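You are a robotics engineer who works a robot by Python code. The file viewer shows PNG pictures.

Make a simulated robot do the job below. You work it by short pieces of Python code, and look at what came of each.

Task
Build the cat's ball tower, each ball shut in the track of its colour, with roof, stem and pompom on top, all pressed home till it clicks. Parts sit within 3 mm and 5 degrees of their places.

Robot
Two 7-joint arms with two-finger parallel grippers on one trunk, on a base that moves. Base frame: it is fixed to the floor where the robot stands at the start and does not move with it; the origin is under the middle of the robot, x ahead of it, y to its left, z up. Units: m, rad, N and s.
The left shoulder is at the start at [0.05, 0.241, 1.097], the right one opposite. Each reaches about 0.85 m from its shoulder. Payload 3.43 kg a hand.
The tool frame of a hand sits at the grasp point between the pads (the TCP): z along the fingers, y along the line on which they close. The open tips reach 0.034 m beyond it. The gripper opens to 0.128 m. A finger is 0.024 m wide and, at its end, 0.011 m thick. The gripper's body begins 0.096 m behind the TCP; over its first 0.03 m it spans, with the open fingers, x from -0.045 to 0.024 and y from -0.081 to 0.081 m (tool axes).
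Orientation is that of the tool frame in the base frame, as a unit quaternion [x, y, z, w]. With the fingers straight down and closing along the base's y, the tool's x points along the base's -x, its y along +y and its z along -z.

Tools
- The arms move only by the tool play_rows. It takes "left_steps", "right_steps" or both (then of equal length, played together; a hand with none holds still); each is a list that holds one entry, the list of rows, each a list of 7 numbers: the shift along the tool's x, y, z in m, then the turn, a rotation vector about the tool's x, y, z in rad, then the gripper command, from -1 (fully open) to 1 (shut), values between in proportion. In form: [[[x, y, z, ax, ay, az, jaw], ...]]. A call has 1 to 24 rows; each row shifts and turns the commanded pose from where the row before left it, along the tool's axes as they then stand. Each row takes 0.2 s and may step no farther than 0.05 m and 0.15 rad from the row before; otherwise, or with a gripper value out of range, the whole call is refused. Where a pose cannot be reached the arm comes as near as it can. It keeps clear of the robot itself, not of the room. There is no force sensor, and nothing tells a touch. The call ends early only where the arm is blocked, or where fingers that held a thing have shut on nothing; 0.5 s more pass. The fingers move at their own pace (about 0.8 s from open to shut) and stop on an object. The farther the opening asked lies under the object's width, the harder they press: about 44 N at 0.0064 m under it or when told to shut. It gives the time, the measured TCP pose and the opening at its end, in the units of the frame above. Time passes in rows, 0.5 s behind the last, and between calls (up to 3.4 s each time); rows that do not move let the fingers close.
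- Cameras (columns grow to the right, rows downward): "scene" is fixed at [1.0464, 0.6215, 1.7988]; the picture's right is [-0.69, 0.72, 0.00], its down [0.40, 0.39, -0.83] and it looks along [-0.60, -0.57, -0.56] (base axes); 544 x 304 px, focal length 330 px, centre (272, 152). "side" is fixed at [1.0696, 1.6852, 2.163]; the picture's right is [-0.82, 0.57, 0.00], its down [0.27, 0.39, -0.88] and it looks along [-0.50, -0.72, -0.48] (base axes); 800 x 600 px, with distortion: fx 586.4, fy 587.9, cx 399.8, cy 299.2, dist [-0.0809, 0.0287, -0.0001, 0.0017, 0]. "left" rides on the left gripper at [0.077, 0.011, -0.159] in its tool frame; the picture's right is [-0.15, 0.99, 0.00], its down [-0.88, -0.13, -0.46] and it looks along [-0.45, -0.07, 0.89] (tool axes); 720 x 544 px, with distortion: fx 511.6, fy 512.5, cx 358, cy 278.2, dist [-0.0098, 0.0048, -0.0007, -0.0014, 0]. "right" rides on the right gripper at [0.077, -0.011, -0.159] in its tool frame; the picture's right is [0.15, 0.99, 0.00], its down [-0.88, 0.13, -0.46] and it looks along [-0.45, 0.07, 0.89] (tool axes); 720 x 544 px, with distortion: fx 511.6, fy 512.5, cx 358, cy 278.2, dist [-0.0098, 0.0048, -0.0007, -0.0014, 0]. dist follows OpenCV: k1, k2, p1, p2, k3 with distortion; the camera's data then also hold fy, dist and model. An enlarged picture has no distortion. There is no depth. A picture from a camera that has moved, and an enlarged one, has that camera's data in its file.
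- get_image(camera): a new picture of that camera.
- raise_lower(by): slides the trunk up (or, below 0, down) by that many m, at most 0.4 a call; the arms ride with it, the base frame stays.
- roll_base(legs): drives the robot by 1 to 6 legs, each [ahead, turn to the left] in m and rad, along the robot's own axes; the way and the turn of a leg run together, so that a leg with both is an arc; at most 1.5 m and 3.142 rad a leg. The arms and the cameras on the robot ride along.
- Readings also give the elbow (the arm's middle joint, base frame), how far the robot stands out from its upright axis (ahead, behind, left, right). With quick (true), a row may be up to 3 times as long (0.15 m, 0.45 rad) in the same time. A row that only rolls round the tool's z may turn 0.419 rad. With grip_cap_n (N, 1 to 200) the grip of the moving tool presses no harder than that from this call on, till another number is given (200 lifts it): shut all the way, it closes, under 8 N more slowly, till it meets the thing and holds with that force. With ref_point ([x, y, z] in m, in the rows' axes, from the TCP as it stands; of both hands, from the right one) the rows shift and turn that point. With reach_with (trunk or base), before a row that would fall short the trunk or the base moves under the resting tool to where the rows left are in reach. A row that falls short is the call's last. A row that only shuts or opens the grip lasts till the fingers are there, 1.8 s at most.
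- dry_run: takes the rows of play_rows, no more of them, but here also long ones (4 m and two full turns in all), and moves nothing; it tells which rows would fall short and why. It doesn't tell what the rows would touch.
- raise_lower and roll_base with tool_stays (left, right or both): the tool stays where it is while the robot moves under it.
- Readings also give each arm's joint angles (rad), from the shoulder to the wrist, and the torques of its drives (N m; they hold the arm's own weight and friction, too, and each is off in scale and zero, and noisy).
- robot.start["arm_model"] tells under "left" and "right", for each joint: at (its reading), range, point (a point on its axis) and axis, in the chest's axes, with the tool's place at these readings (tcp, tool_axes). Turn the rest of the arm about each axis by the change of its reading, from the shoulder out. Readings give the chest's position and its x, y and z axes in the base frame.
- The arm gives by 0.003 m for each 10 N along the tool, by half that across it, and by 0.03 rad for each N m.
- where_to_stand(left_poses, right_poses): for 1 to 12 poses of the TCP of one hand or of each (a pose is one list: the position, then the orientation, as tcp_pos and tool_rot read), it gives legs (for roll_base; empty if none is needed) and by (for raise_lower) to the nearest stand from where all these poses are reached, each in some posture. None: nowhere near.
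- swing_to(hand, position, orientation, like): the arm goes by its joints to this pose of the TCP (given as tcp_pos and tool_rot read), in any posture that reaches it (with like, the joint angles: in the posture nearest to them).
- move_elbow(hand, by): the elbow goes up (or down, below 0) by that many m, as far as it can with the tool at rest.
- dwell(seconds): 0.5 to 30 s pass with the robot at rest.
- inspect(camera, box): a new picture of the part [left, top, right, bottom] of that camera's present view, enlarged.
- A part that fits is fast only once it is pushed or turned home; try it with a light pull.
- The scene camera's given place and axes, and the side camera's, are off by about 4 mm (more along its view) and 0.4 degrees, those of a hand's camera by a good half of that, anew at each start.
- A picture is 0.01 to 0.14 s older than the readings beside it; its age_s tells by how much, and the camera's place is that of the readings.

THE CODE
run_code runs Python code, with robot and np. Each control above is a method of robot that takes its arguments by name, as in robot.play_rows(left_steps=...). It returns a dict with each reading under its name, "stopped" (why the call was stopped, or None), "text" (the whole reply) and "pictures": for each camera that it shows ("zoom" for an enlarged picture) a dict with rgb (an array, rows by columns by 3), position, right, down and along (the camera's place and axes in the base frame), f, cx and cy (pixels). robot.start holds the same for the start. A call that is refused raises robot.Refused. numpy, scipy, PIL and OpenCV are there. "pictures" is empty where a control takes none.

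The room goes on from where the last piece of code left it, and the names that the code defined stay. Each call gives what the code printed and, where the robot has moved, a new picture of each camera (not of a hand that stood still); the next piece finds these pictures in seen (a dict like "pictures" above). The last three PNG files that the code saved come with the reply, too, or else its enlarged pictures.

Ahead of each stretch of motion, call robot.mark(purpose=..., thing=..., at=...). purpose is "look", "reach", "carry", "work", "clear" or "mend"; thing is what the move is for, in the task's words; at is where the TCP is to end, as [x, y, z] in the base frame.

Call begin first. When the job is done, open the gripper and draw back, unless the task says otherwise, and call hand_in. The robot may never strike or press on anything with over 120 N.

Request:
begin()

```text
The code runs in /workdir/runs/start0.
t: 0.0
left_tcp_pos: [0.4406, -0.0106, 1.0385]
left_tool_rot: [-0.001, 1.0, 0.0, 0.0]
left_grip_width: 0.1281
left_joint angles: [1.986, 0.143, -1.555, 1.372, -1.18, 1.721, -1.878]
left_joint torques: [17.09, 2.81, 8.0, -2.07, 0.04, 0.09, -0.01]
left_elbow: [0.3314, 0.2665, 1.2219]
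right_tcp_pos: [0.3356, -0.3831, 1.0423]
right_tool_rot: [0.002, 1.0, 0.0, 0.0]
right_grip_width: 0.1278
right_joint angles: [-0.08, 1.955, 0.468, 1.988, -1.063, 1.735, -2.573]
right_joint torques: [5.16, 8.74, 5.3, -2.52, -0.04, 0.06, -0.04]
right_elbow: [0.0782, -0.525, 1.2178]
trunk travel left (down, up): [-0.268, 0.133]
robot x, y, heading: [-0.0007, -0.0004, 0.002]
stands out: [0.486, 0.28, 0.322, 0.597]
chest position: [-0.0002, 0.0001, 1.0975]
chest axes: [[1.0, 0.0, 0.0], [0.0, 1.0, 0.0], [0.0, 0.0, 1.0]]
at 0 s; pictures: scene, right, left, side
```

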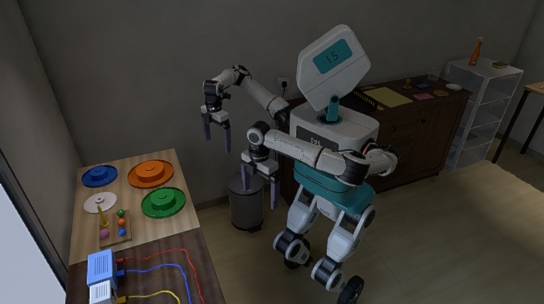

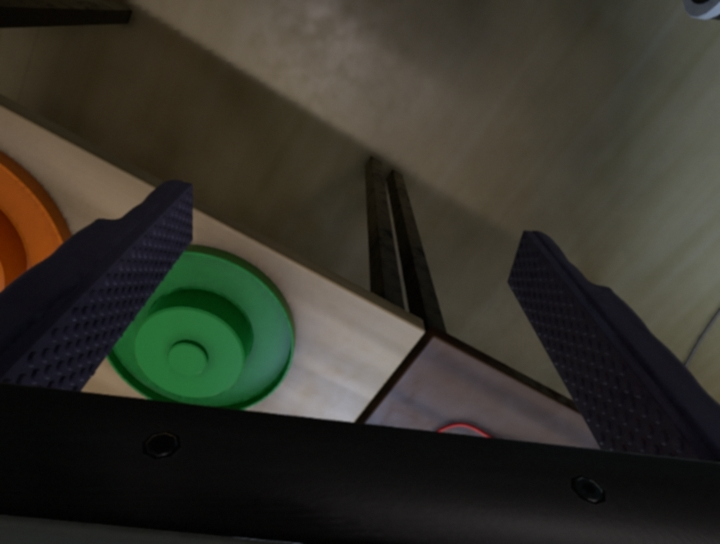

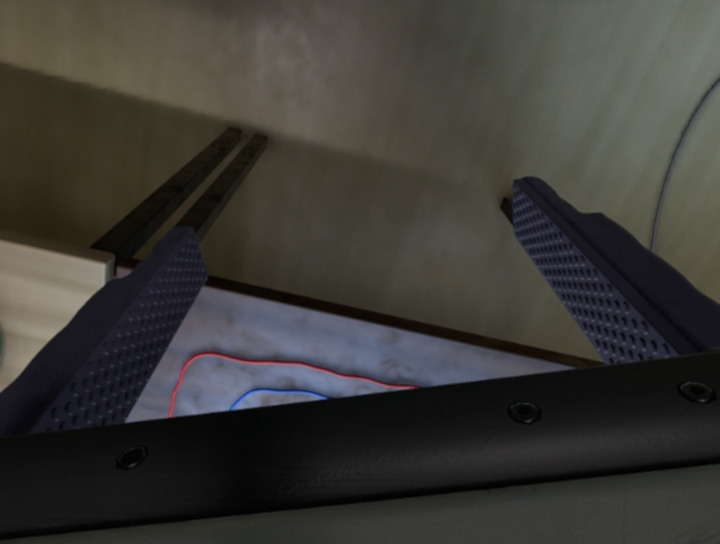

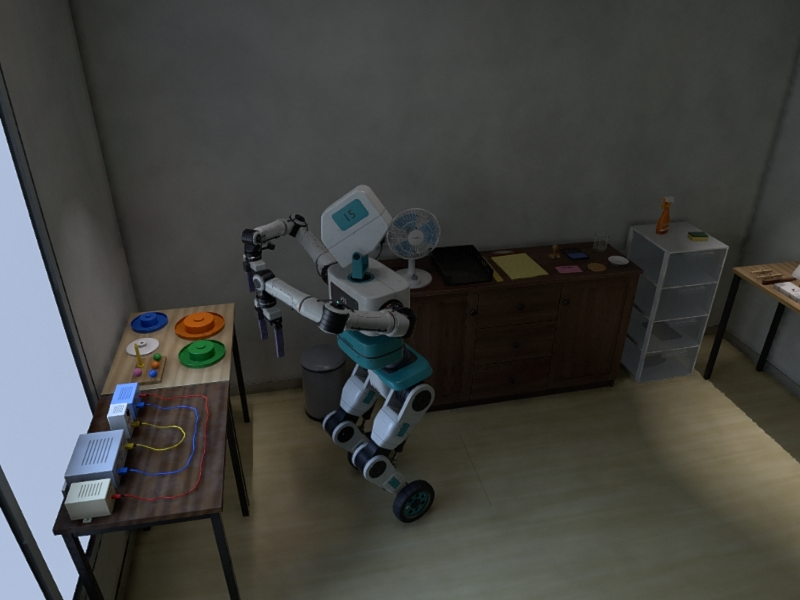

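```python
from PIL import Image
import cv2, json
print(robot.start.keys())
print(robot.start["text"])
print(robot.start["arm_model"])
for k,v in robot.start["pictures"].items():
    print(k,{a:b for a,b in v.items() if a!='rgb'})
z1=robot.inspect(camera="scene", box=[70,150,200,250])
print(z1["text"])
print({a:b for a,b in z1["pictures"]["zoom"].items() if a!='rgb'}, z1["pictures"]["zoom"]["rgb"].shape)
z2=robot.inspect(camera="side", box=[110,295,245,395])
```

```text
dict_keys(['stopped', 'text', 't', 'left_tcp_pos', 'left_tool_rot', 'left_grip_width', 'left_joint angles', 'left_joint torques', 'left_elbow', 'right_tcp_pos', 'right_tool_rot', 'right_grip_width', 'right_joint angles', 'right_joint torques', 'right_elbow', 'trunk travel left (down, up)', 'robot x, y, heading', 'stands out', 'chest position', 'chest axes', 'pictures', 'arm_model'])
t: 0.0
left_tcp_pos: [0.4406, -0.0106, 1.0385]
left_tool_rot: [-0.001, 1.0, 0.0, 0.0]
left_grip_width: 0.1281
left_joint angles: [1.986, 0.143, -1.555, 1.372, -1.18, 1.721, -1.878]
left_joint torques: [17.09, 2.81, 8.0, -2.07, 0.04, 0.09, -0.01]
left_elbow: [0.3314, 0.2665, 1.2219]
right_tcp_pos: [0.3356, -0.3831, 1.0423]
right_tool_rot: [0.002, 1.0, 0.0, 0.0]
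right_grip_width: 0.1278
right_joint angles: [-0.08, 1.955, 0.468, 1.988, -1.063, 1.735, -2.573]
right_joint torques: [5.16, 8.74, 5.3, -2.52, -0.04, 0.06, -0.04]
right_elbow: [0.0782, -0.525, 1.2178]
trunk travel left (down, up): [-0.268, 0.133]
robot x, y, heading: [-0.0007, -0.0004, 0.002]
stands out: [0.486, 0.28, 0.322, 0.597]
chest position: [-0.0002, 0.0001, 1.0975]
chest axes: [[1.0, 0.0, 0.0], [0.0, 1.0, 0.0], [0.0, 0.0, 1.0]]
{'left': {'at': [1.98653, 0.14242, -1.55509, 1.37183, -1.17932, 1.72002, -1.87763], 'range': [[-1.15192, 2.96706], [-0.40143, 2.56563], [-2.56563, 2.56563], [0.03491, 2.51327], [-2.86234, 2.86234], [-2.00713, 2.00713], [-3.00197, 3.00197]], 'point': [[0.05, 0.1767, 0.0], [0.05, 0.2411, 0.0], [0.1342, 0.2544, 0.0372], [0.3332, 0.2654, 0.1254], [0.3793, 0.1816, 0.1472], [0.4405, -0.0106, 0.1777], [0.4405, -0.0106, 0.1227]], 'axis': [[0.0, -1.0, 0.0], [-0.4039, 0.0, 0.9148], [-0.9056, -0.142, -0.3998], [0.4058, -0.0155, -0.9138], [-0.3, 0.9422, -0.1492], [0.9528, 0.3035, 0.0005], [-0.0006, 0.0003, 1.0]], 'slides': [False, False, False, False, False, False, False], 'tcp': [0.4406, -0.0107, -0.0583], 'tool_axes': [[-1.0, -0.0015, -0.0006], [-0.0015, 1.0, -0.0003], [0.0006, -0.0003, -1.0]]}, 'right': {'at': [-0.08081, 1.9539, 0.46705, 1.98845, -1.06273, 1.73486, -2.57279], 'range': [[-1.15192, 2.96706], [-0.40143, 2.56563], [-2.56563, 2.56563], [0.03491, 2.51327], [-2.86234, 2.86234], [-2.00713, 2.00713], [-3.00197, 3.00197]], 'point': [[0.05, -0.1768, 0.0], [0.05, -0.2412, 0.0], [0.0528, -0.3274, 0.0347], [0.0778, -0.5253, 0.1224], [0.1657, -0.49, 0.1477], [0.3355, -0.3819, 0.1811], [0.3355, -0.3819, 0.1261]], 'axis': [[0.0, -1.0, 0.0], [-0.9967, 0.0, 0.0807], [0.0302, -0.9275, 0.3726], [-0.382, 0.3338, 0.8618], [0.8321, 0.53, 0.1635], [-0.5372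, 0.8434, -0.0003], [0.0003, -0.0001, -1.0]], 'slides': [False, False, False, False, False, False, False], 'tcp': [0.3356, -0.3819, -0.0549], 'tool_axes': [[-1.0, 0.0016, -0.0003], [0.0016, 1.0, -0.0001], [0.0003, -0.0001, -1.0]]}}
scene {'position': array([1.0464, 0.6215, 1.7988]), 'right': array([-0.6925,  0.7214,  0.    ]), 'down': array([ 0.4024,  0.3863, -0.83  ]), 'along': array([-0.5988, -0.5747, -0.5578]), 'f': 330.0, 'cx': 272.0, 'cy': 152.0, 'age_s': 0.081}
right {'position': array([ 0.2584, -0.3923,  1.2019]), 'right': array([-1.457e-01,  9.894e-01,  7.000e-04]), 'down': array([0.8802, 0.1293, 0.4566]), 'along': array([ 0.4516,  0.0672, -0.8897]), 'f': 511.6, 'cx': 358.0, 'cy': 278.2, 'fy': 512.5, 'dist': array([-0.0098,  0.0048, -0.0007, -0.0014,  0.    ]), 'model': 'radial', 'age_s': 0.026}
left {'position': array([0.3638, 0.0017, 1.1982]), 'right': array([0.1447, 0.9894, 0.0013]), 'down': array([ 0.8805, -0.1293,  0.4559]), 'along': array([ 0.4513, -0.0648, -0.89  ]), 'f': 511.6, 'cx': 358.0, 'cy': 278.2, 'fy': 512.5, 'dist': array([-0.0098,  0.0048, -0.0007, -0.0014,  0.    ]), 'model': 'radial', 'age_s': 0.039}
side {'position': array([1.0696, 1.6852, 2.163 ]), 'right': array([-0.8195,  0.5731,  0.    ]), 'down': array([ 0.2748,  0.3929, -0.8776]), 'along': array([-0.503 , -0.7191, -0.4794]), 'f': 586.4, 'cx': 399.8, 'cy': 299.2, 'fy': 587.9, 'dist': array([-0.0809,  0.0287, -0.0001,  0.0017,  0.    ]), 'model': 'radial', 'age_s': 0.085}
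3.04 times; it has an f, cx and cy of its own
{'position': array([1.0464, 0.6215, 1.7988]), 'right': array([-0.6925,  0.7214,  0.    ]), 'down': array([ 0.4024,  0.3863, -0.83  ]), 'along': array([-0.5988, -0.5747, -0.5578]), 'f': 1003.3, 'cx': 688.5, 'cy': 6.1, 'age_s': 0.081} (304, 544, 3)
at 0 s; pictures: 002_zoom.png, 003_zoom.png
```

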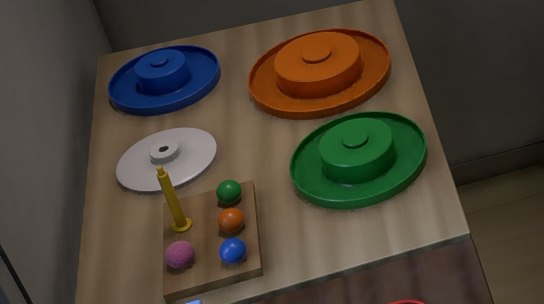

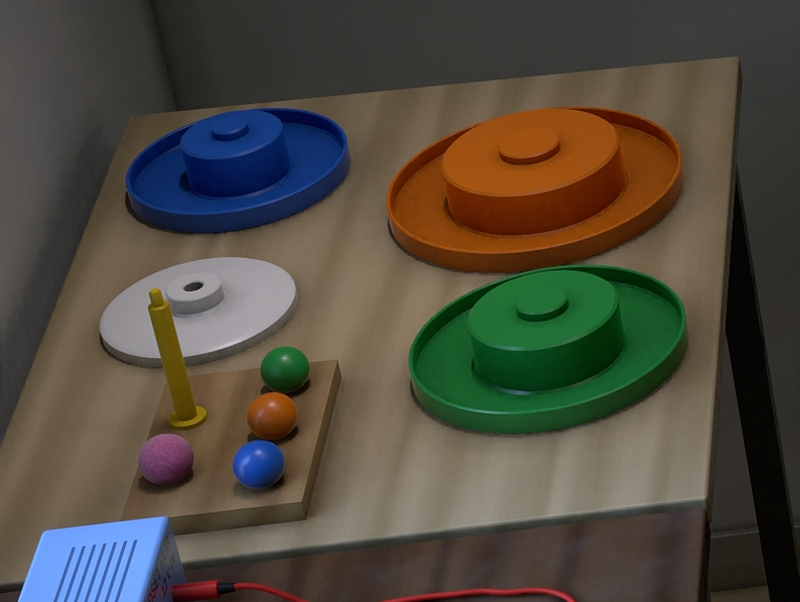

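```python
Z={}
def zoom(cam,box,name,save=True,scale=1):
    r=robot.inspect(camera=cam, box=box)
    p=r["pictures"]["zoom"]; Z[name]=p
    if save:
        im=Image.fromarray(p["rgb"])
        if scale!=1: im=im.resize((int(im.width*scale),int(im.height*scale)),Image.LANCZOS)
        im.save(name+".png")
    print(name,r["text"],p["rgb"].shape)
    return p
Z['sc_all']=z1["pictures"]["zoom"]; Z['sd_all']=z2["pictures"]["zoom"]
zoom("side",[120,335,180,390],"sd_small")
zoom("scene",[80,190,140,250],"sc_small",scale=2)
zoom("side",[168,303,233,373],"sd_og")
```

```text
sd_small 10.67 times; it has an f, cx and cy of its own (602, 800, 3)
sc_small 5.07 times; it has an f, cx and cy of its own (304, 544, 3)
sd_og 8.48 times; it has an f, cx and cy of its own (602, 800, 3)
at 0 s; pictures: sd_small.png, sc_small.png, sd_og.png
```

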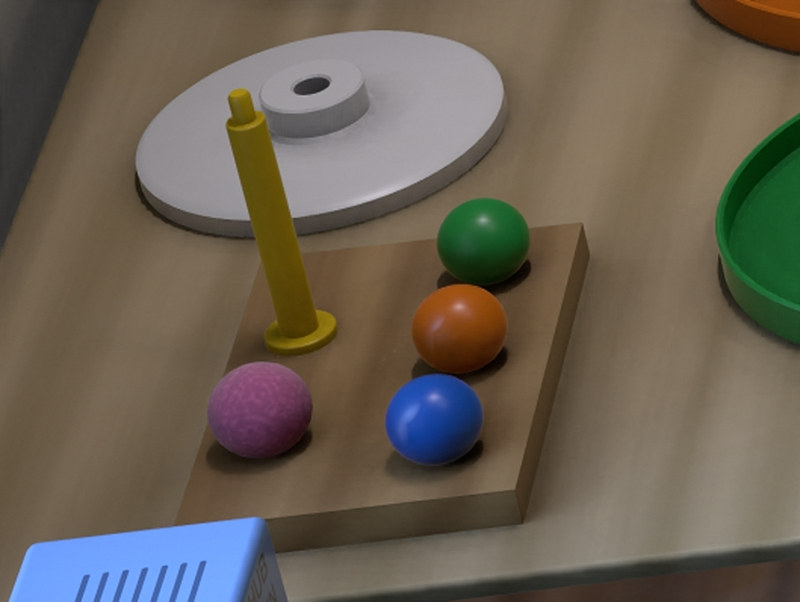

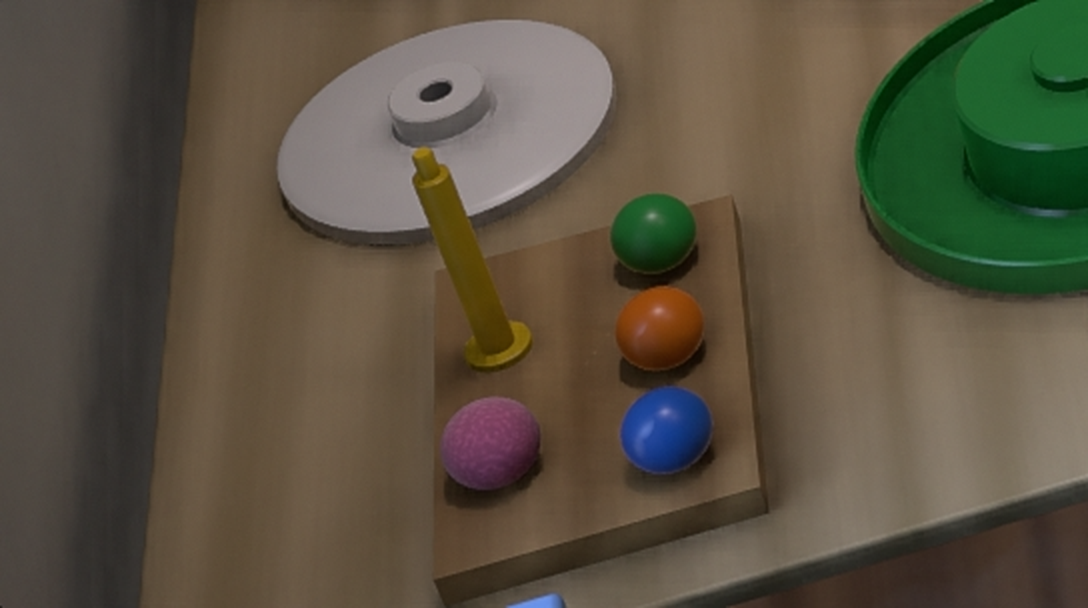

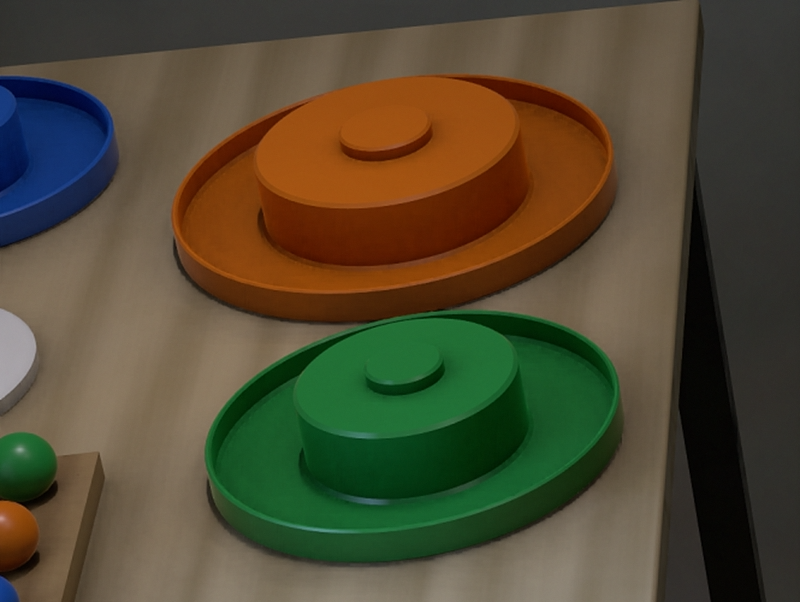

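```python
from scipy.spatial.transform import Rotation as Rot
from scipy.optimize import least_squares
def camR(p): 
    M=np.array([p['right'],p['down'],p['along']]).T
    u,s,vt=np.linalg.svd(M); return u@vt
def Kof(p): return np.array([[p['f'],0,p['cx']],[0,p.get('fy',p['f']),p['cy']],[0,0,1.]])
def ray(p,uv):
    uv=np.array(uv,float).reshape(-1,1,2)
    d=np.array(p.get('dist',np.zeros(5)),float)
    n=cv2.undistortPoints(uv,Kof(p),d).reshape(-1,2)
    r=np.c_[n,np.ones(len(n))]@camR(p).T
    r/=np.linalg.norm(r,axis=1)[:,None]
    return r if len(r)>1 else r[0]
def proj(p,P):
    P=np.array(P,float).reshape(-1,3)
    c=(P-p['position'])@camR(p)
    x=c[:,0]/c[:,2]; y=c[:,1]/c[:,2]
    d=p.get('dist',np.zeros(5)); r2=x*x+y*y
    k=1+d[0]*r2+d[1]*r2*r2+d[4]*r2**3
    xd=x*k+2*d[2]*x*y+d[3]*(r2+2*x*x); yd=y*k+d[2]*(r2+2*y*y)+2*d[3]*x*y
    return np.c_[p['f']*xd+p['cx'],p.get('fy',p['f'])*yd+p['cy']]
def tri(obs):
    A=np.zeros((3,3));b=np.zeros(3)
    for p,uv in obs:
        r=ray(p,uv);M=np.eye(3)-np.outer(r,r);A+=M;b+=M@p['position']
    X=np.linalg.solve(A,b)
    return X,[np.linalg.norm(np.cross(X-p['position'],ray(p,uv))) for p,uv in obs]
def onz(p,uv,z):
    r=ray(p,uv); return p['position']+r*(z-p['position'][2])/r[2]
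np.set_printoptions(precision=4,suppress=True,linewidth=160)
R0=robot.start['pictures']['right'];L0=robot.start['pictures']['left']
print('green peg',tri([(R0,(187,358)),(Z['sd_og'],(404,361)),(Z['sc_all'],(355,138))]))
print('green peg',tri([(R0,(187,358)),(Z['sd_og'],(404,361))]))
print('green peg',tri([(R0,(187,358)),(Z['sc_all'],(355,138))]))
print('table corner',tri([(R0,(425,322)),(L0,(113,254)),(Z['sd_all'],(708,499)),(Z['sc_all'],(469,232))]))
print('table corner',tri([(R0,(425,322)),(L0,(113,254))]))
zoom("right",[90,220,310,420],"r_green")
zoom("right",[340,260,520,400],"r_corner")
zoom("left",[30,190,210,330],"l_corner")
```

```text
green peg (array([ 0.5735, -0.5146,  0.8005]), [np.float64(0.003239430270218737), np.float64(0.0019245074128480678), np.float64(0.0050972705614698195)])
green peg (array([ 0.5727, -0.5124,  0.7991]), [np.float64(0.0006099210305915596), np.float64(0.0006099210305915856)])
green peg (array([ 0.5737, -0.5147,  0.8018]), [np.float64(0.004138759948280177), np.float64(0.004138759948280203)])
table corner (array([ 0.5388, -0.2801,  0.7402]), [np.float64(0.004216471927494498), np.float64(0.01254301434742767), np.float64(0.002527570925505026), np.float64(0.012865900056502177)])
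table corner (array([ 0.5419, -0.2755,  0.7246]), [np.float64(0.0012709622765400377), np.float64(0.0012709622765400082)])
r_green 2.73 times; it has an f, cx and cy of its own (546, 720, 3)
r_corner 3.90 times; it has an f, cx and cy of its own (546, 720, 3)
l_corner 3.90 times; it has an f, cx and cy of its own (546, 720, 3)
at 0 s; pictures: r_green.png, r_corner.png, l_corner.png
```

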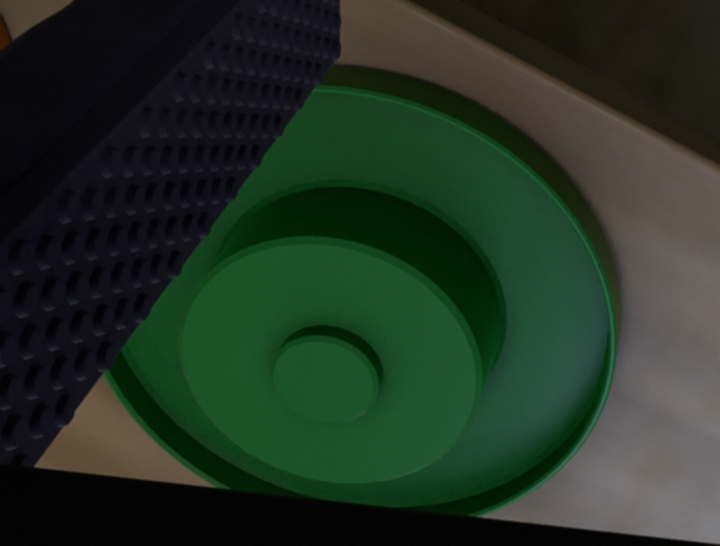

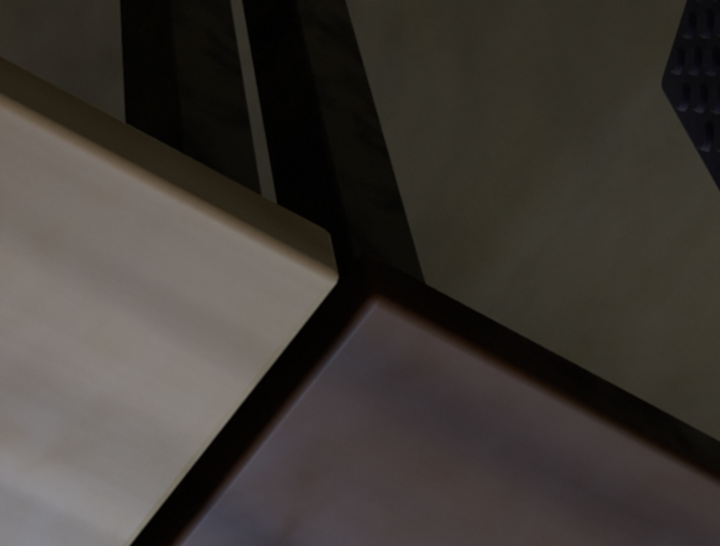

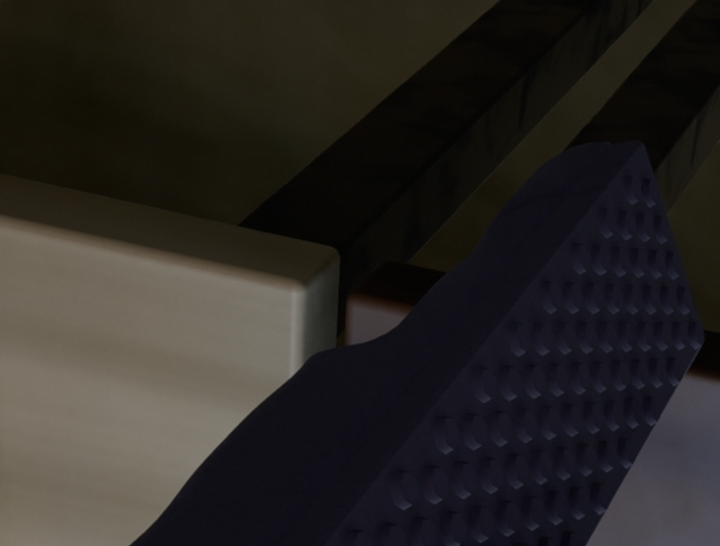

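```python
print('table corner',tri([(Z['r_corner'],(336,281)),(Z['l_corner'],(299,288))]))
print('table corner',tri([(Z['r_corner'],(336,281)),(Z['l_corner'],(299,288)),(Z['sd_all'],(708,499)),(Z['sc_all'],(469,232))]))
zoom("scene",[120,155,192,222],"sc_og",scale=2)
zoom("scene",[75,160,125,215],"sc_bw",scale=2)
zoom("side",[120,305,175,360],"sd_bw")
```

```text
table corner (array([ 0.5446, -0.2779,  0.7415]), [np.float64(0.0011797789489288015), np.float64(0.0011797789489288205)])
table corner (array([ 0.5427, -0.2799,  0.7468]), [np.float64(0.0004793380920817486), np.float64(0.004916360760123398), np.float64(0.003402882659257754), np.float64(0.008388071683808656)])
sc_og 4.54 times; it has an f, cx and cy of its own (304, 544, 3)
sc_bw 5.53 times; it has an f, cx and cy of its own (304, 544, 3)
sd_bw 10.73 times; it has an f, cx and cy of its own (602, 800, 3)
at 0 s; pictures: sc_og.png, sc_bw.png, sd_bw.png
```

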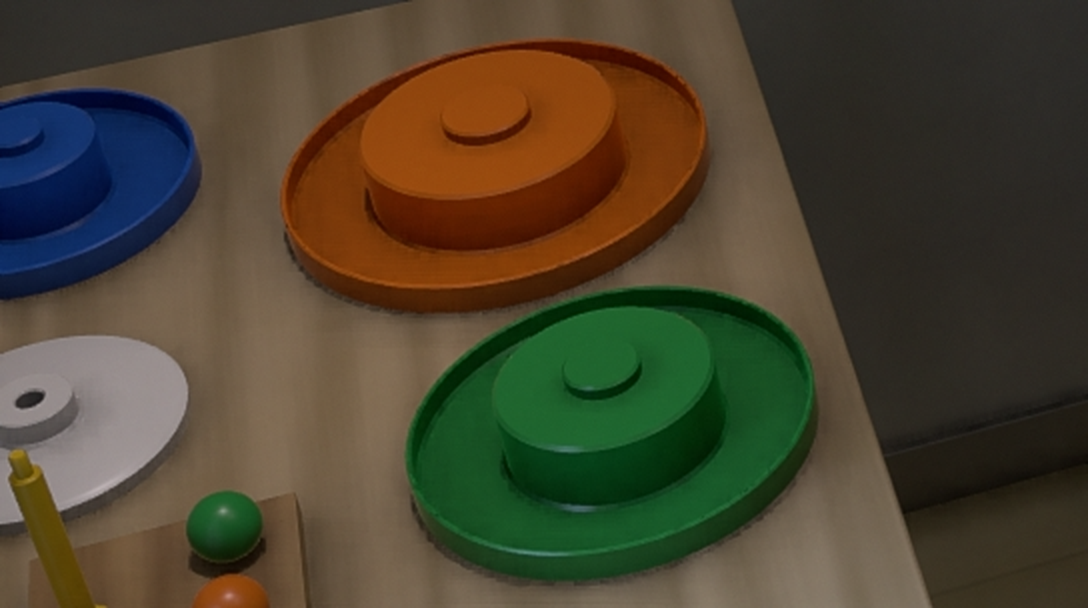

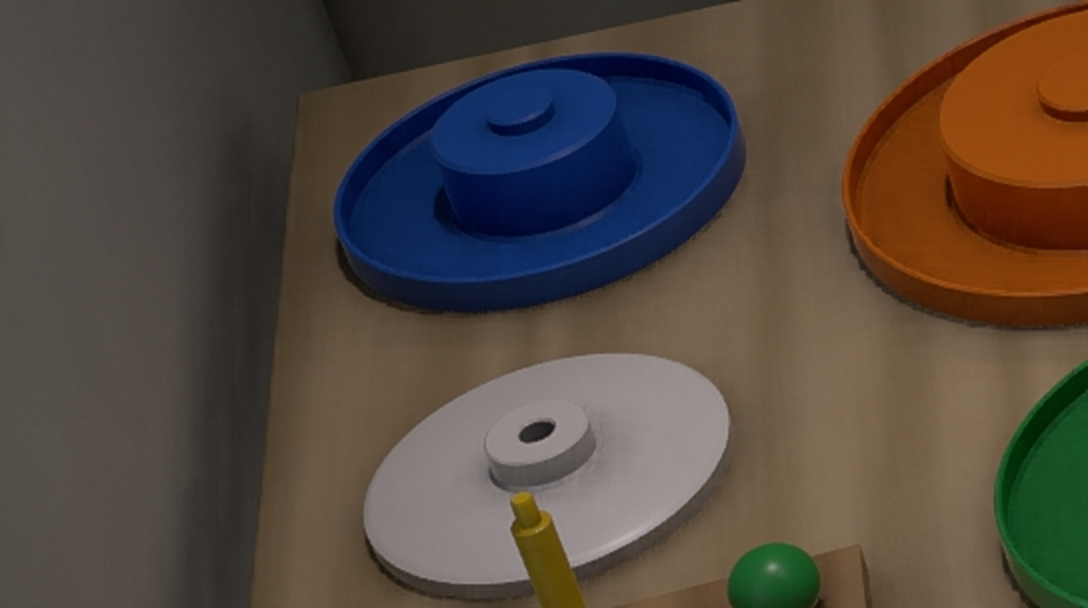

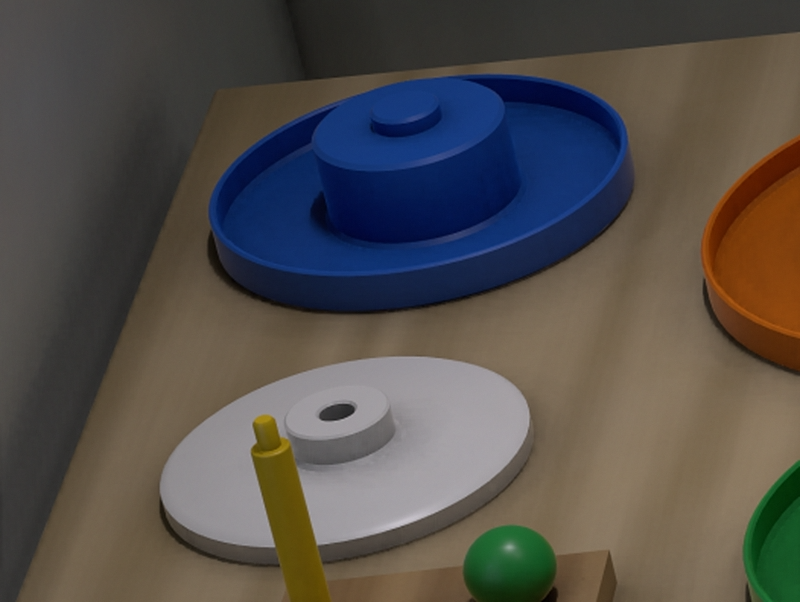

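```python
def h(u,v): return ((u+0.5)/2-0.5,(v+0.5)/2-0.5)
OBS={
 'gpeg':[('r_green',(326,379)),('sd_og',(404,361)),('sc_og',h(602,362))],
 'opeg':[('sd_og',(386,127)),('sc_og',h(485,110))],
 'bpeg':[('sd_bw',(405,106)),('sc_bw',h(520,104))],
 'hole':[('sd_bw',(337,411)),('sc_bw',h(536,431))],
 'stemtop':[('sd_bw',(264,420)),('sc_bw',h(523,497))],
 'gball':[('sd_small',(483,242)),('sc_small',h(653,233))],
 'oball':[('sd_small',(460,329)),('sc_small',h(660,328))],
 'bball':[('sd_small',(434,419)),('sc_small',h(667,430))],
 'pom':[('sd_small',(261,410)),('sc_small',h(491,443))],
 'collar':[('sd_small',(300,329)),('sc_small',h(498,343))],
 'brd1':[('sd_small',(582,223)),('sc_small',h(732,197))],
 'brd2':[('sd_small',(516,489)),('sc_small',h(759,486))],
 'brd2b':[('sd_small',(523,523)),('sc_small',h(768,512))],
 'corner':[('r_corner',(336,281)),('l_corner',(299,288)),('sd_all',(708,499)),('sc_all',(469,232))],
 'corner3':[('sd_bw',(219,89)),('sc_bw',h(301,94))],
}
def camof(n): return {'sd':'side','sc':'scene','r_':'right','l_':'left'}[n[:2]]
cams=['side','scene','right','left']
def corr(p,c):
    q=dict(p);R=camR(p);R2=R@Rot.from_rotvec(c[3:6]).as_matrix()
    q['position']=p['position']+R@c[:3];q['right'],q['down'],q['along']=R2.T
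    return q
names=list(OBS)
X0=np.array([tri([(Z[n],uv) for n,uv in OBS[k]])[0] for k in names])
sig={'side':[.003,.003,.006,.005,.005,.005],'scene':[.003,.003,.006,.005,.005,.005],'right':[.0015,.0015,.003,.003,.003,.003],'left':[.0015,.0015,.003,.003,.003,.003]}
def res(x):
    C={c:x[6*i:6*i+6] for i,c in enumerate(cams)};X=x[24:].reshape(-1,3);r=[]
    for k,P in zip(names,X):
        for n,uv in OBS[k]:
            r+=list((proj(corr(Z[n],C[camof(n)]),P)[0]-uv)/(3 if 'corner' in k else 1.5))
    for c in cams: r+=list(C[c]/sig[c])
    D=dict(zip(names,X))
    r+=[(D['gpeg'][2]-D['opeg'][2])/.001,(D['gpeg'][2]-D['bpeg'][2])/.001,(D['corner'][2]-D['corner3'][2])/.001,(D['corner'][2]-D['brd2b'][2])/.001,(D['gball'][2]-D['oball'][2])/.0005,(D['gball'][2]-D['bball'][2])/.0005,(D['brd1'][2]-D['brd2'][2])/.0005]
    r+=list((D['collar'][:2]-D['stemtop'][:2])/.002)
    return np.array(r)
s=least_squares(res,np.r_[np.zeros(24),X0.ravel()],x_scale=0.01)
CC={c:s.x[6*i:6*i+6] for i,c in enumerate(cams)};PT=dict(zip(names,s.x[24:].reshape(-1,3)))
cov=np.sqrt(np.diag(np.linalg.inv(s.jac.T@s.jac)))[24:].reshape(-1,3)
print(s.cost);print(CC)
for k,c in zip(PT,cov): print(k,PT[k],c)
```

```text
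2.982831562310571
{'side': array([-0.0007,  0.0001,  0.0011, -0.0019, -0.0003,  0.001 ]), 'scene': array([ 0.0012,  0.0013, -0.002 , -0.0047,  0.0018, -0.0039]), 'right': array([ 0.    , -0.0004, -0.0008,  0.0009, -0.    , -0.0004]), 'left': array([-0.0002,  0.0005, -0.0003, -0.0009, -0.0004, -0.0005])}
gpeg [ 0.5751 -0.5129  0.7955] [0.0028 0.0027 0.0038]
opeg [ 0.5082 -0.7468  0.7954] [0.0032 0.0039 0.004 ]
bpeg [ 0.6993 -0.9145  0.7956] [0.0036 0.0044 0.004 ]
hole [ 0.7787 -0.7232  0.7709] [0.0036 0.0102 0.0071]
stemtop [ 0.8234 -0.5594  0.871 ] [0.0032 0.0071 0.0055]
gball [ 0.7526 -0.5623  0.7742] [0.0032 0.0059 0.005 ]
oball [ 0.7757 -0.5072  0.7742] [0.0032 0.0058 0.005 ]
bball [ 0.7992 -0.4526  0.7743] [0.0031 0.0056 0.005 ]
pom [ 0.8508 -0.496   0.7742] [0.0032 0.0078 0.0063]
collar [ 0.8238 -0.5594  0.7635] [0.0033 0.0071 0.0059]
brd1 [ 0.7135 -0.5777  0.759 ] [0.0033 0.0063 0.0051]
brd2 [ 0.783  -0.4135  0.759 ] [0.0031 0.0057 0.0051]
brd2b [ 0.783  -0.4156  0.7419] [0.0031 0.0037 0.0036]
corner [ 0.5443 -0.2782  0.7419] [0.0023 0.0019 0.0035]
corner3 [ 0.7494 -1.0803  0.7419] [0.0043 0.0064 0.0036]
at 0 s; pictures: none, as the robot has not moved
```

```python
def C_(n): return corr(Z[n],CC[camof(n)])
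def circ(c,r,z,n=180):
    t=np.linspace(0,2*np.pi,n,endpoint=False); return np.c_[c[0]+r*np.cos(t),c[1]+r*np.sin(t),np.full(n,z)]
def fit_rz(c,obs,r0,z0):
    def f(x):
        return [np.linalg.norm(onz(C_(n),uv,x[1])[:2]-c[:2])-x[0] for n,uvs in obs for uv in uvs]
    s=least_squares(f,[r0,z0]); return s.x,np.abs(s.fun).max()
H=lambda L:[h(*a) for a in L]
print('g hub',fit_rz(PT['gpeg'],[('r_green',[(181,345),(483,380),(320,237),(345,483)]),('sd_og',[(293,398),(517,360),(370,438),(440,319)])],.05,.79))
print('g peg',fit_rz(PT['gpeg'],[('r_green',[(273,375),(379,383),(322,335),(330,423)]),('sd_og',[(365,367),(443,356)])],.02,.79))
print('g rim',fit_rz(PT['gpeg'],[('r_green',[(616,340),(330,86),(104,374),(220,490)]),('sd_og',[(205,455),(620,392),(340,533),(470,310)])],.1,.76))
print('g floor@hub',fit_rz(PT['gpeg'],[('r_green',[(345,187),(506,320)]),('sd_og',[(385,498),(528,420)])],.05,.75))
print('o hub',fit_rz(PT['opeg'],[('sd_og',[(254,165),(520,120),(340,208),(430,76)])],.05,.79))
print('o peg',fit_rz(PT['opeg'],[('sd_og',[(340,135),(431,120),(370,151),(400,104)])],.02,.79))
print('o rim',fit_rz(PT['opeg'],[('sd_og',[(172,220),(614,155),(320,293),(470,75)])],.1,.76))
print('b hub',fit_rz(PT['bpeg'],[('sd_bw',[(312,140),(505,108),(370,171),(440,78)])],.05,.79))
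print('b peg',fit_rz(PT['bpeg'],[('sd_bw',[(371,112),(440,101),(395,123),(417,89)])],.02,.79))
print('b rim',fit_rz(PT['bpeg'],[('sd_bw',[(209,212),(628,137),(330,276),(500,74)])],.1,.76))
print('roof knob',fit_rz(PT['hole'],[('sd_bw',[(286,422),(390,404),(320,441),(355,385)])],.02,.77))
print('roof hole',fit_rz(PT['hole'],[('sd_bw',[(318,414),(356,408),(331,421),(343,401)])],.01,.77))
print('roof knob foot',fit_rz(PT['hole'],[('sd_bw',[(325,463),(395,428),(365,454)])],.02,.76))
print('roof edge',fit_rz(PT['hole'],[('sd_bw',[(161,488),(530,415),(260,547),(420,356)])],.07,.75))
print('roof edge bottom',fit_rz(PT['hole'],[('sd_bw',[(175,537),(535,437),(260,562),(400,546)])],.07,.75))
for k,w in [('gball',88),('oball',90),('bball',92),('pom',97),('collar',73),('stemtop',23),('stemtop',38)]:
    p=C_('sd_small');d=(PT[k]-p['position'])@p['along'];print(k,w*d/p['f'])
print('stem shoulder',tri([(C_('sd_bw'),(271,447)),(C_('sc_bw'),h(531,524))]))
for uv in [(708,499),(738,57),(131,117),(0,585)]: print(onz(C_('sd_all'),uv,.742))
for uv in [(582,223),(516,489),(260,258),(178,520)]: print(onz(C_('sd_small'),uv,.759))
S0=corr(robot.start['pictures']['side'],CC['side']);SC0=corr(robot.start['pictures']['scene'],CC['scene'])
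print('dark table',[onz(S0,uv,.73) for uv in [(229,381),(221,512),(54,532),(101,395)]])
print('legs',[onz(S0,uv,0) for uv in [(247,421),(246,516)]])
print('bin',[onz(S0,uv,0) for uv in [(308,414),(322,422),(340,415)]],'wall',[onz(S0,uv,0) for uv in [(255,392),(300,388)]],'sideboard',[onz(S0,uv,0) for uv in [(435,411),(613,385)]])
print('bin',[onz(SC0,uv,0) for uv in [(232,222),(245,231),(262,224)]], onz(SC0,(281,199),0))
```

```text
g hub (array([0.0539, 0.7862]), np.float64(0.0012491684684909216))
g peg (array([0.0188, 0.7958]), np.float64(0.00041005022933792573))
g rim (array([0.1002, 0.7622]), np.float64(0.0017117026240917044))
g floor@hub (array([0.054 , 0.7503]), np.float64(0.0016332317391681422))
o hub (array([0.0694, 0.7869]), np.float64(0.0006420474264925841))
o peg (array([0.0242, 0.7952]), np.float64(0.000703393386834783))
o rim (array([0.1146, 0.762 ]), np.float64(0.0006320519619942844))
b hub (array([0.0392, 0.7867]), np.float64(0.0006930438593923324))
b peg (array([0.0142, 0.7956]), np.float64(0.0004015659196956959))
b rim (array([0.085 , 0.7623]), np.float64(0.0006354523385685568))
roof knob (array([0.0202, 0.77  ]), np.float64(0.0008208134244595232))
roof hole (array([0.0073, 0.7709]), np.float64(0.0001392050771525915))
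roof knob foot (array([0.0196, 0.759 ]), np.float64(0.0002929235543388843))
roof edge (array([0.07  , 0.7524]), np.float64(0.0003842024277661976))
roof edge bottom (array([0.0709, 0.7446]), np.float64(0.0011974604011507767))
gball 0.034340668425588416
oball 0.034384367466728835
bball 0.03439797139946265
pom 0.03634871260840184
collar 0.02810617133345992
stemtop 0.008665808019894463
stemtop 0.014317421945912592
stem shoulder (array([ 0.8239, -0.5582,  0.8595]), [np.float64(0.00026310442090384477), np.float64(0.0002631044209037816)])
[ 0.5437 -0.2762  0.742 ]
[ 0.2892 -0.8824  0.742 ]
[ 0.7499 -1.0782  0.742 ]
[ 0.9744 -0.4597  0.742 ]
[ 0.7134 -0.578   0.759 ]
[ 0.7829 -0.4134  0.759 ]
[ 0.8239 -0.6259  0.759 ]
[ 0.8903 -0.4656  0.759 ]
dark table [array([ 0.5424, -0.2891,  0.73  ]), array([0.8107, 0.345 , 0.73  ]), array([1.2647, 0.1373, 0.73  ]), array([ 1.0055, -0.492 ,  0.73  ])]
legs [array([ 0.3255, -0.8785,  0.    ]), array([ 0.5901, -0.2497,  0.    ])]
bin [array([ 0.0141, -0.7382,  0.    ]), array([-0.0187, -0.6323,  0.    ]), array([-0.1314, -0.6271,  0.    ])] wall [array([ 0.1836, -1.1002,  0.    ]), array([-0.0575, -0.9817,  0.    ])] sideboard [array([-0.5936, -0.347 ,  0.    ]), array([-1.6289,  0.0913,  0.    ])]
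bin [array([ 0.0018, -0.7802,  0.    ]), array([-0.006 , -0.6463, -0.    ]), array([-0.1384, -0.6069,  0.    ])] [-0.4346 -0.6896  0.    ]
at 0 s; pictures: none, as the robot has not moved
```

```python
U=np.array([0.922,-0.387,0]);U/=np.linalg.norm(U);V=np.array([-U[1],U[0],0]);EZ=np.array([0,0,1.])
def Rdown(yaw): return Rot.from_euler('z',yaw,degrees=True)*Rot.from_quat([0,1,0,0])
YAW=-113
def pose(p,z,yaw=YAW): return [float(p[0]),float(p[1]),z]+Rdown(yaw).as_quat().tolist()
poses=[pose(PT['oball'],.80),pose(PT['bball'],.80),pose(PT['gpeg'],.79),pose(PT['opeg'],.80),pose(PT['bpeg'],.79),pose(PT['bpeg'],.93),pose(PT['hole'],.79),pose(PT['stemtop'],.83),pose(PT['pom'],.80),pose(PT['pom'],.95),pose(PT['opeg'],1.09)]
print(robot.where_to_stand(right_poses=poses)['text'])
zoom("side",[290,180,470,540],"sd_robot",scale=1.5)
zoom("scene",[220,100,420,304],"sc_robot",scale=2)
```

```text
legs: [[0.0, -0.927], [0.375, 0.0], [0.0, 1.45]]
by: 0.1
sd_robot 1.65 times; it has an f, cx and cy of its own (602, 800, 3)
sc_robot 1.49 times; it has an f, cx and cy of its own (304, 544, 3)
at 0 s; pictures: scene, side, sd_robot.png, sc_robot.png
```

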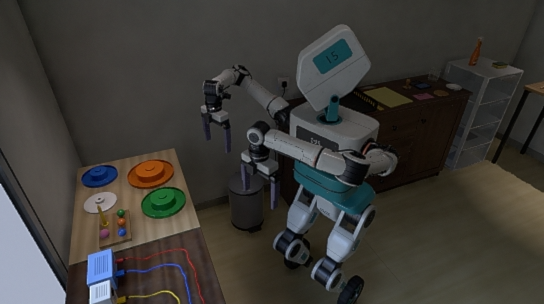

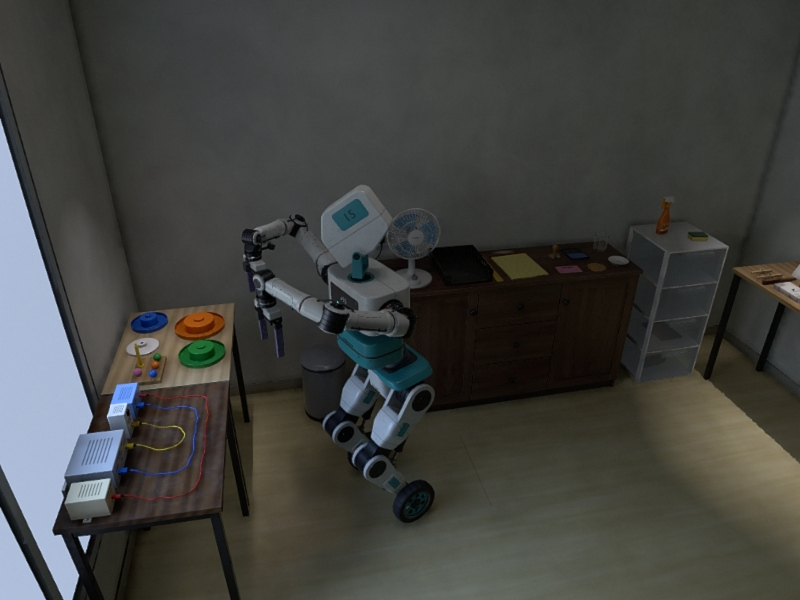

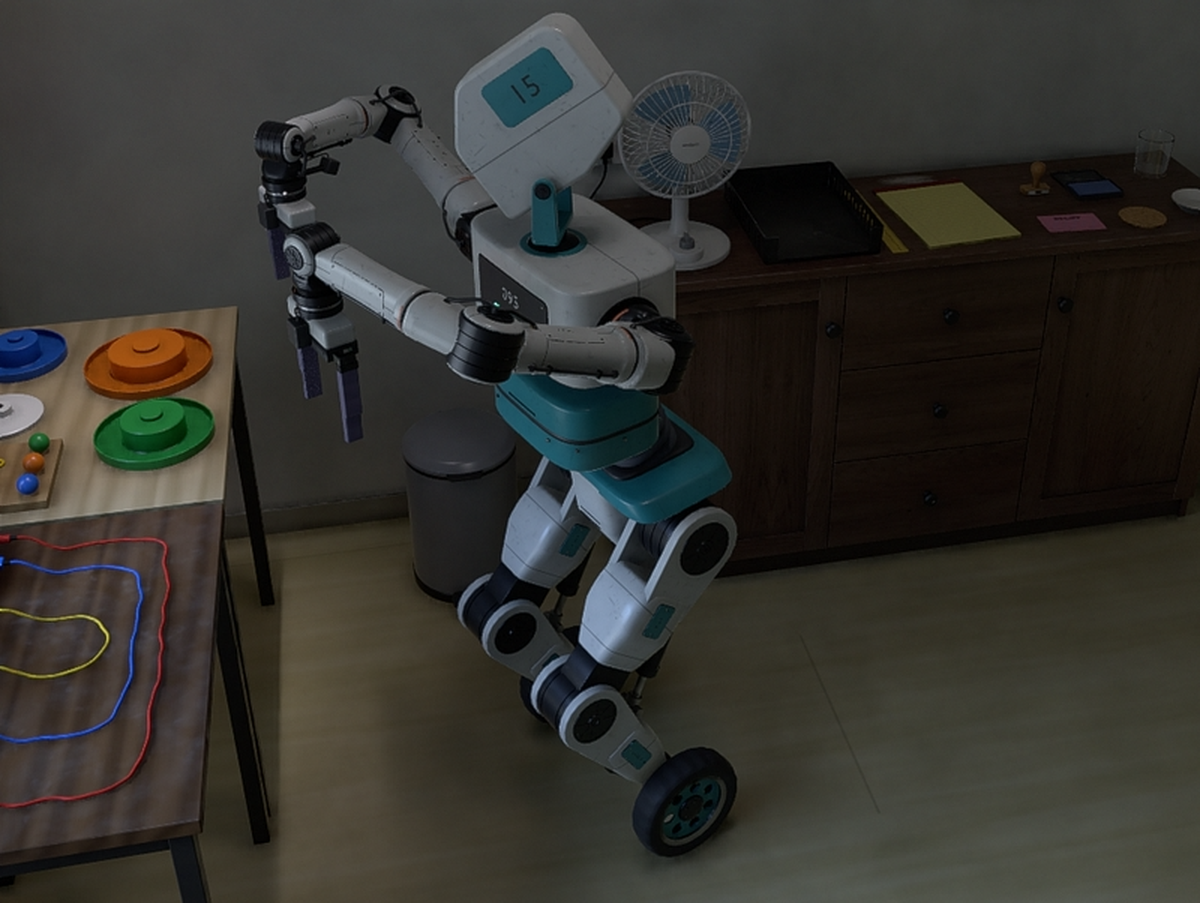

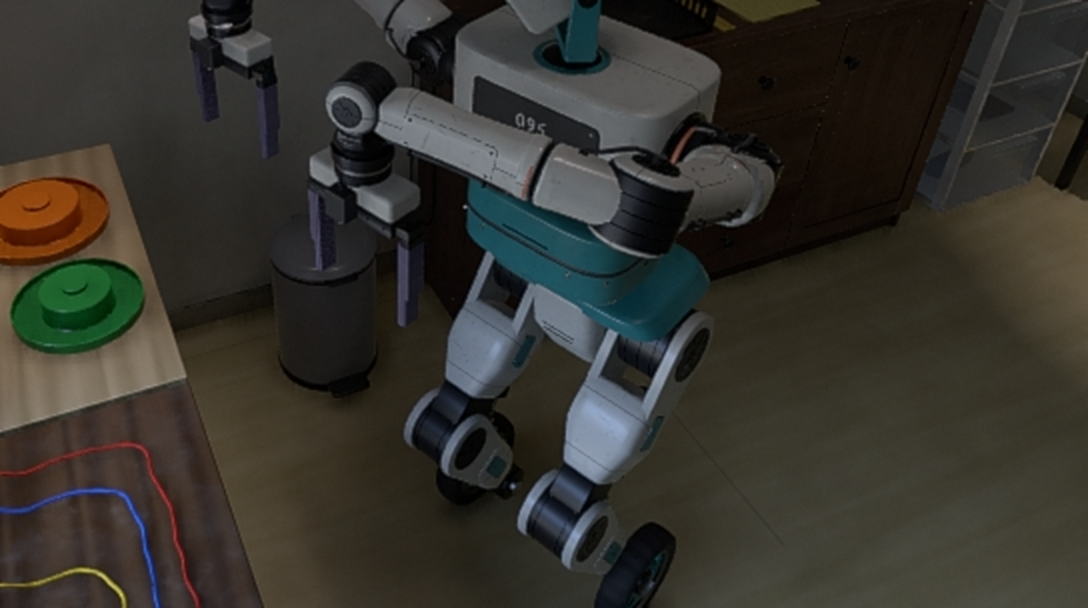

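```python
g=lambda u,v:((u+.5)/1.5-.5,(v+.5)/1.5-.5)
A,B=C_('sd_robot'),C_('sc_robot')
for n,a,b in [('Lknee',(594,720),(594,541)),('Rknee inner',(514,632),(472,449)),('Lhip',(704,547),(692,353)),('bin top',(459,443),(323,247)),('chest front',(510,298),(533,124)),('Lwheel',(692,806),(645,582))]:
    X=tri([(A,g(*a)),(B,h(*b))]);print(n,X)
print('fan',onz(A,g(683,245),.8),onz(A,g(683,245),.9))
AM=robot.start['arm_model']
def fk(q,hand='right',full=False):
    m=AM[hand];R=np.eye(3);t=np.zeros(3);pts=[];axs=[]
    for i in range(7):
        a=np.array(m['axis'][i]);a/=np.linalg.norm(a);p=np.array(m['point'][i])
        pts.append(R@p+t);axs.append(R@a)
        Ri=Rot.from_rotvec(a*(q[i]-m['at'][i])).as_matrix()
        t=t+R@(p-Ri@p);R=R@Ri
    P=R@np.array(m['tcp'])+t;Rt=R@np.array(m['tool_axes']).T
    return (P,Rt,np.array(pts),np.array(axs)) if full else (P,Rt)
RG=np.array(AM['right']['range'])
def ik(P,Rt,q0):
    def f(q):
        p,R=fk(q);mg=np.minimum(q-RG[:,0],RG[:,1]-q)
        return np.r_[(p-P)*1000,Rot.from_matrix(R@Rt.T).as_rotvec()*300,(q-q0)*.3,np.maximum(0,.35-mg)*5]
    s=least_squares(f,np.clip(q0,RG[:,0]+1e-3,RG[:,1]-1e-3),bounds=(RG[:,0],RG[:,1]))
    return s.x,np.linalg.norm(s.fun[:6])
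def study(x,y,hd,up,yaw):
    q=np.array(AM['right']['at']);Rb=Rot.from_euler('z',hd,degrees=True).as_matrix();c=np.array([x,y,1.0975+up])
    print('stand',x,y,hd,up,yaw,'left tcp uv',[(c+Rb@[.44,-.01,0])@a for a in (U,V)])
    for k,z in [('oball',.80),('opeg',.80),('gpeg',.79),('gball',.8),('bpeg',.79),('bpeg',.92),('bball',.8),('hole',.795),('hole',.97),('stemtop',.84),('pom',.8),('opeg',1.0),('opeg',1.09)]:
        P=np.r_[PT[k][:2],z];q,e=ik(Rb.T@(P-c),Rb.T@Rdown(yaw).as_matrix(),q)
        print(' ',k,z,round(e,1),q.round(2),'mg',np.minimum(q-RG[:,0],RG[:,1]-q).min().round(2),'elbow',(c+Rb@fk(q,full=True)[2][3]).round(2))
study(.245,-.30,5,0,-113)
study(.225,-.30,20,0.05,-113)
```

```text
Lknee (array([0.1386, 0.1872, 0.4029]), [np.float64(0.0002739337185740488), np.float64(0.00027393371857405423)])
Rknee inner (array([ 0.1391, -0.07  ,  0.4058]), [np.float64(0.0011191573147994681), np.float64(0.0011191573147993578)])
Lhip (array([-0.0837,  0.1854,  0.6595]), [np.float64(0.0008412453711204277), np.float64(0.0008412453711204897)])
bin top (array([-0.0968, -0.718 ,  0.3513]), [np.float64(0.0005891159244775549), np.float64(0.0005891159244775117)])
chest front (array([0.1509, 0.0026, 1.1166]), [np.float64(0.0010265513771300376), np.float64(0.0010265513771302488)])
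Lwheel (array([-0.0464,  0.2138,  0.1096]), [np.float64(0.00018401899681223268), np.float64(0.00018401899681186784)])
fan [-0.5359 -0.4959  0.8   ] [-0.418  -0.3359  0.9   ]
stand 0.245 -0.3 5 0 -113 left tcp uv [np.float64(0.7359983325421481), np.float64(0.01435780785462239)]
  oball 0.8 0.1 [-1.15  2.57  0.7   1.55 -1.13  0.99 -0.4 ] mg 0.0 elbow [ 0.58 -0.67  1.19]
  opeg 0.8 0.0 [ 0.11  2.23 -0.88  2.28 -1.38  0.64 -0.82] mg 0.24 elbow [ 0.33 -0.79  1.28]
  gpeg 0.79 0.0 [-0.92  2.32  0.51  2.36 -1.63  0.89  0.24] mg 0.15 elbow [ 0.52 -0.74  1.22]
  gball 0.8 0.0 [-1.05  2.43  0.58  1.66 -1.16  0.95 -0.46] mg 0.1 elbow [ 0.55 -0.71  1.2 ]
  bpeg 0.79 0.0 [-0.89  2.05  0.04  1.08 -0.77  1.01 -1.57] mg 0.26 elbow [ 0.46 -0.8   1.17]
  bpeg 0.92 0.0 [-0.51  2.13 -0.11  1.09 -0.79  1.28 -1.56] mg 0.43 elbow [ 0.44 -0.79  1.23]
  bball 0.8 38.7 [-1.15  2.57  0.78  1.59 -1.18  0.98 -0.32] mg 0.0 elbow [ 0.58 -0.67  1.19]
  hole 0.795 0.0 [-1.02  2.32  0.33  1.34 -0.9   0.95 -1.03] mg 0.14 elbow [ 0.53 -0.74  1.19]
  hole 0.97 0.0 [-0.75  2.22  0.58  1.29 -1.05  1.46 -0.98] mg 0.35 elbow [ 0.48 -0.76  1.23]
  stemtop 0.84 0.1 [-1.13  2.55  0.69  1.31 -1.01  1.12 -0.67] mg 0.02 elbow [ 0.57 -0.68  1.2 ]
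  pom 0.8 48.5 [-1.15  2.57  0.71  1.42 -1.07  0.97 -0.53] mg 0.0 elbow [ 0.58 -0.67  1.19]
  opeg 1.0 0.0 [ 0.86  2.23 -0.67  2.18 -1.06  1.57 -0.94] mg 0.33 elbow [ 0.21 -0.8   1.23]
  opeg 1.09 0.0 [ 0.73  2.3  -0.37  1.99 -0.89  1.75 -1.  ] mg 0.25 elbow [ 0.22 -0.78  1.26]
stand 0.225 -0.3 20 0.05 -113 left tcp uv [np.float64(0.6533633725316635), np.float64(0.10190373340248603)]
  oball 0.8 0.0 [-1.02  2.33  0.34  1.69 -1.16  0.77 -0.36] mg 0.13 elbow [ 0.61 -0.65  1.25]
  opeg 0.8 0.0 [-0.93  0.48  1.08  2.23 -2.11  1.79 -1.17] mg 0.22 elbow [ 0.21 -0.73  0.98]
  gpeg 0.79 0.0 [-0.28  1.11 -0.08  2.42 -2.14  1.67 -0.04] mg 0.09 elbow [ 0.43 -0.78  1.01]
  gball 0.8 0.0 [ 0.36  1.1  -0.39  1.77 -2.    1.66 -0.46] mg 0.35 elbow [ 0.51 -0.74  1.02]
  bpeg 0.79 0.0 [-0.35  1.13  0.66  1.07 -2.06  1.6  -1.55] mg 0.41 elbow [ 0.43 -0.79  1.03]
  bpeg 0.92 0.0 [-0.83  1.32  1.14  1.16 -1.85  1.77 -1.47] mg 0.24 elbow [ 0.42 -0.81  1.1 ]
  bball 0.8 0.0 [-1.15  2.44  0.49  1.56 -1.12  0.83 -0.32] mg 0.01 elbow [ 0.64 -0.61  1.23]
  hole 0.795 0.0 [-0.8   1.86  0.15  1.42 -1.21  0.96 -0.95] mg 0.35 elbow [ 0.53 -0.76  1.2 ]
  hole 0.97 0.0 [-0.16  2.01 -0.16  1.47 -1.09  1.31 -0.98] mg 0.55 elbow [ 0.49 -0.76  1.27]
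  stemtop 0.84 0.0 [-0.95  2.29  0.3   1.48 -0.98  0.91 -0.66] mg 0.2 elbow [ 0.6  -0.66  1.25]
  pom 0.8 0.1 [-1.15  2.56  0.27  1.31 -0.7   0.79 -0.72] mg 0.0 elbow [ 0.64 -0.58  1.24]
  opeg 1.0 0.0 [ 1.44  2.46 -1.2   2.26 -1.31  1.73 -0.98] mg 0.11 elbow [ 0.21 -0.78  1.18]
  opeg 1.09 0.0 [ 1.23  2.47 -0.85  2.12 -1.07  1.84 -1.01] mg 0.1 elbow [ 0.22 -0.78  1.24]
at 0 s; pictures: none, as the robot has not moved
```

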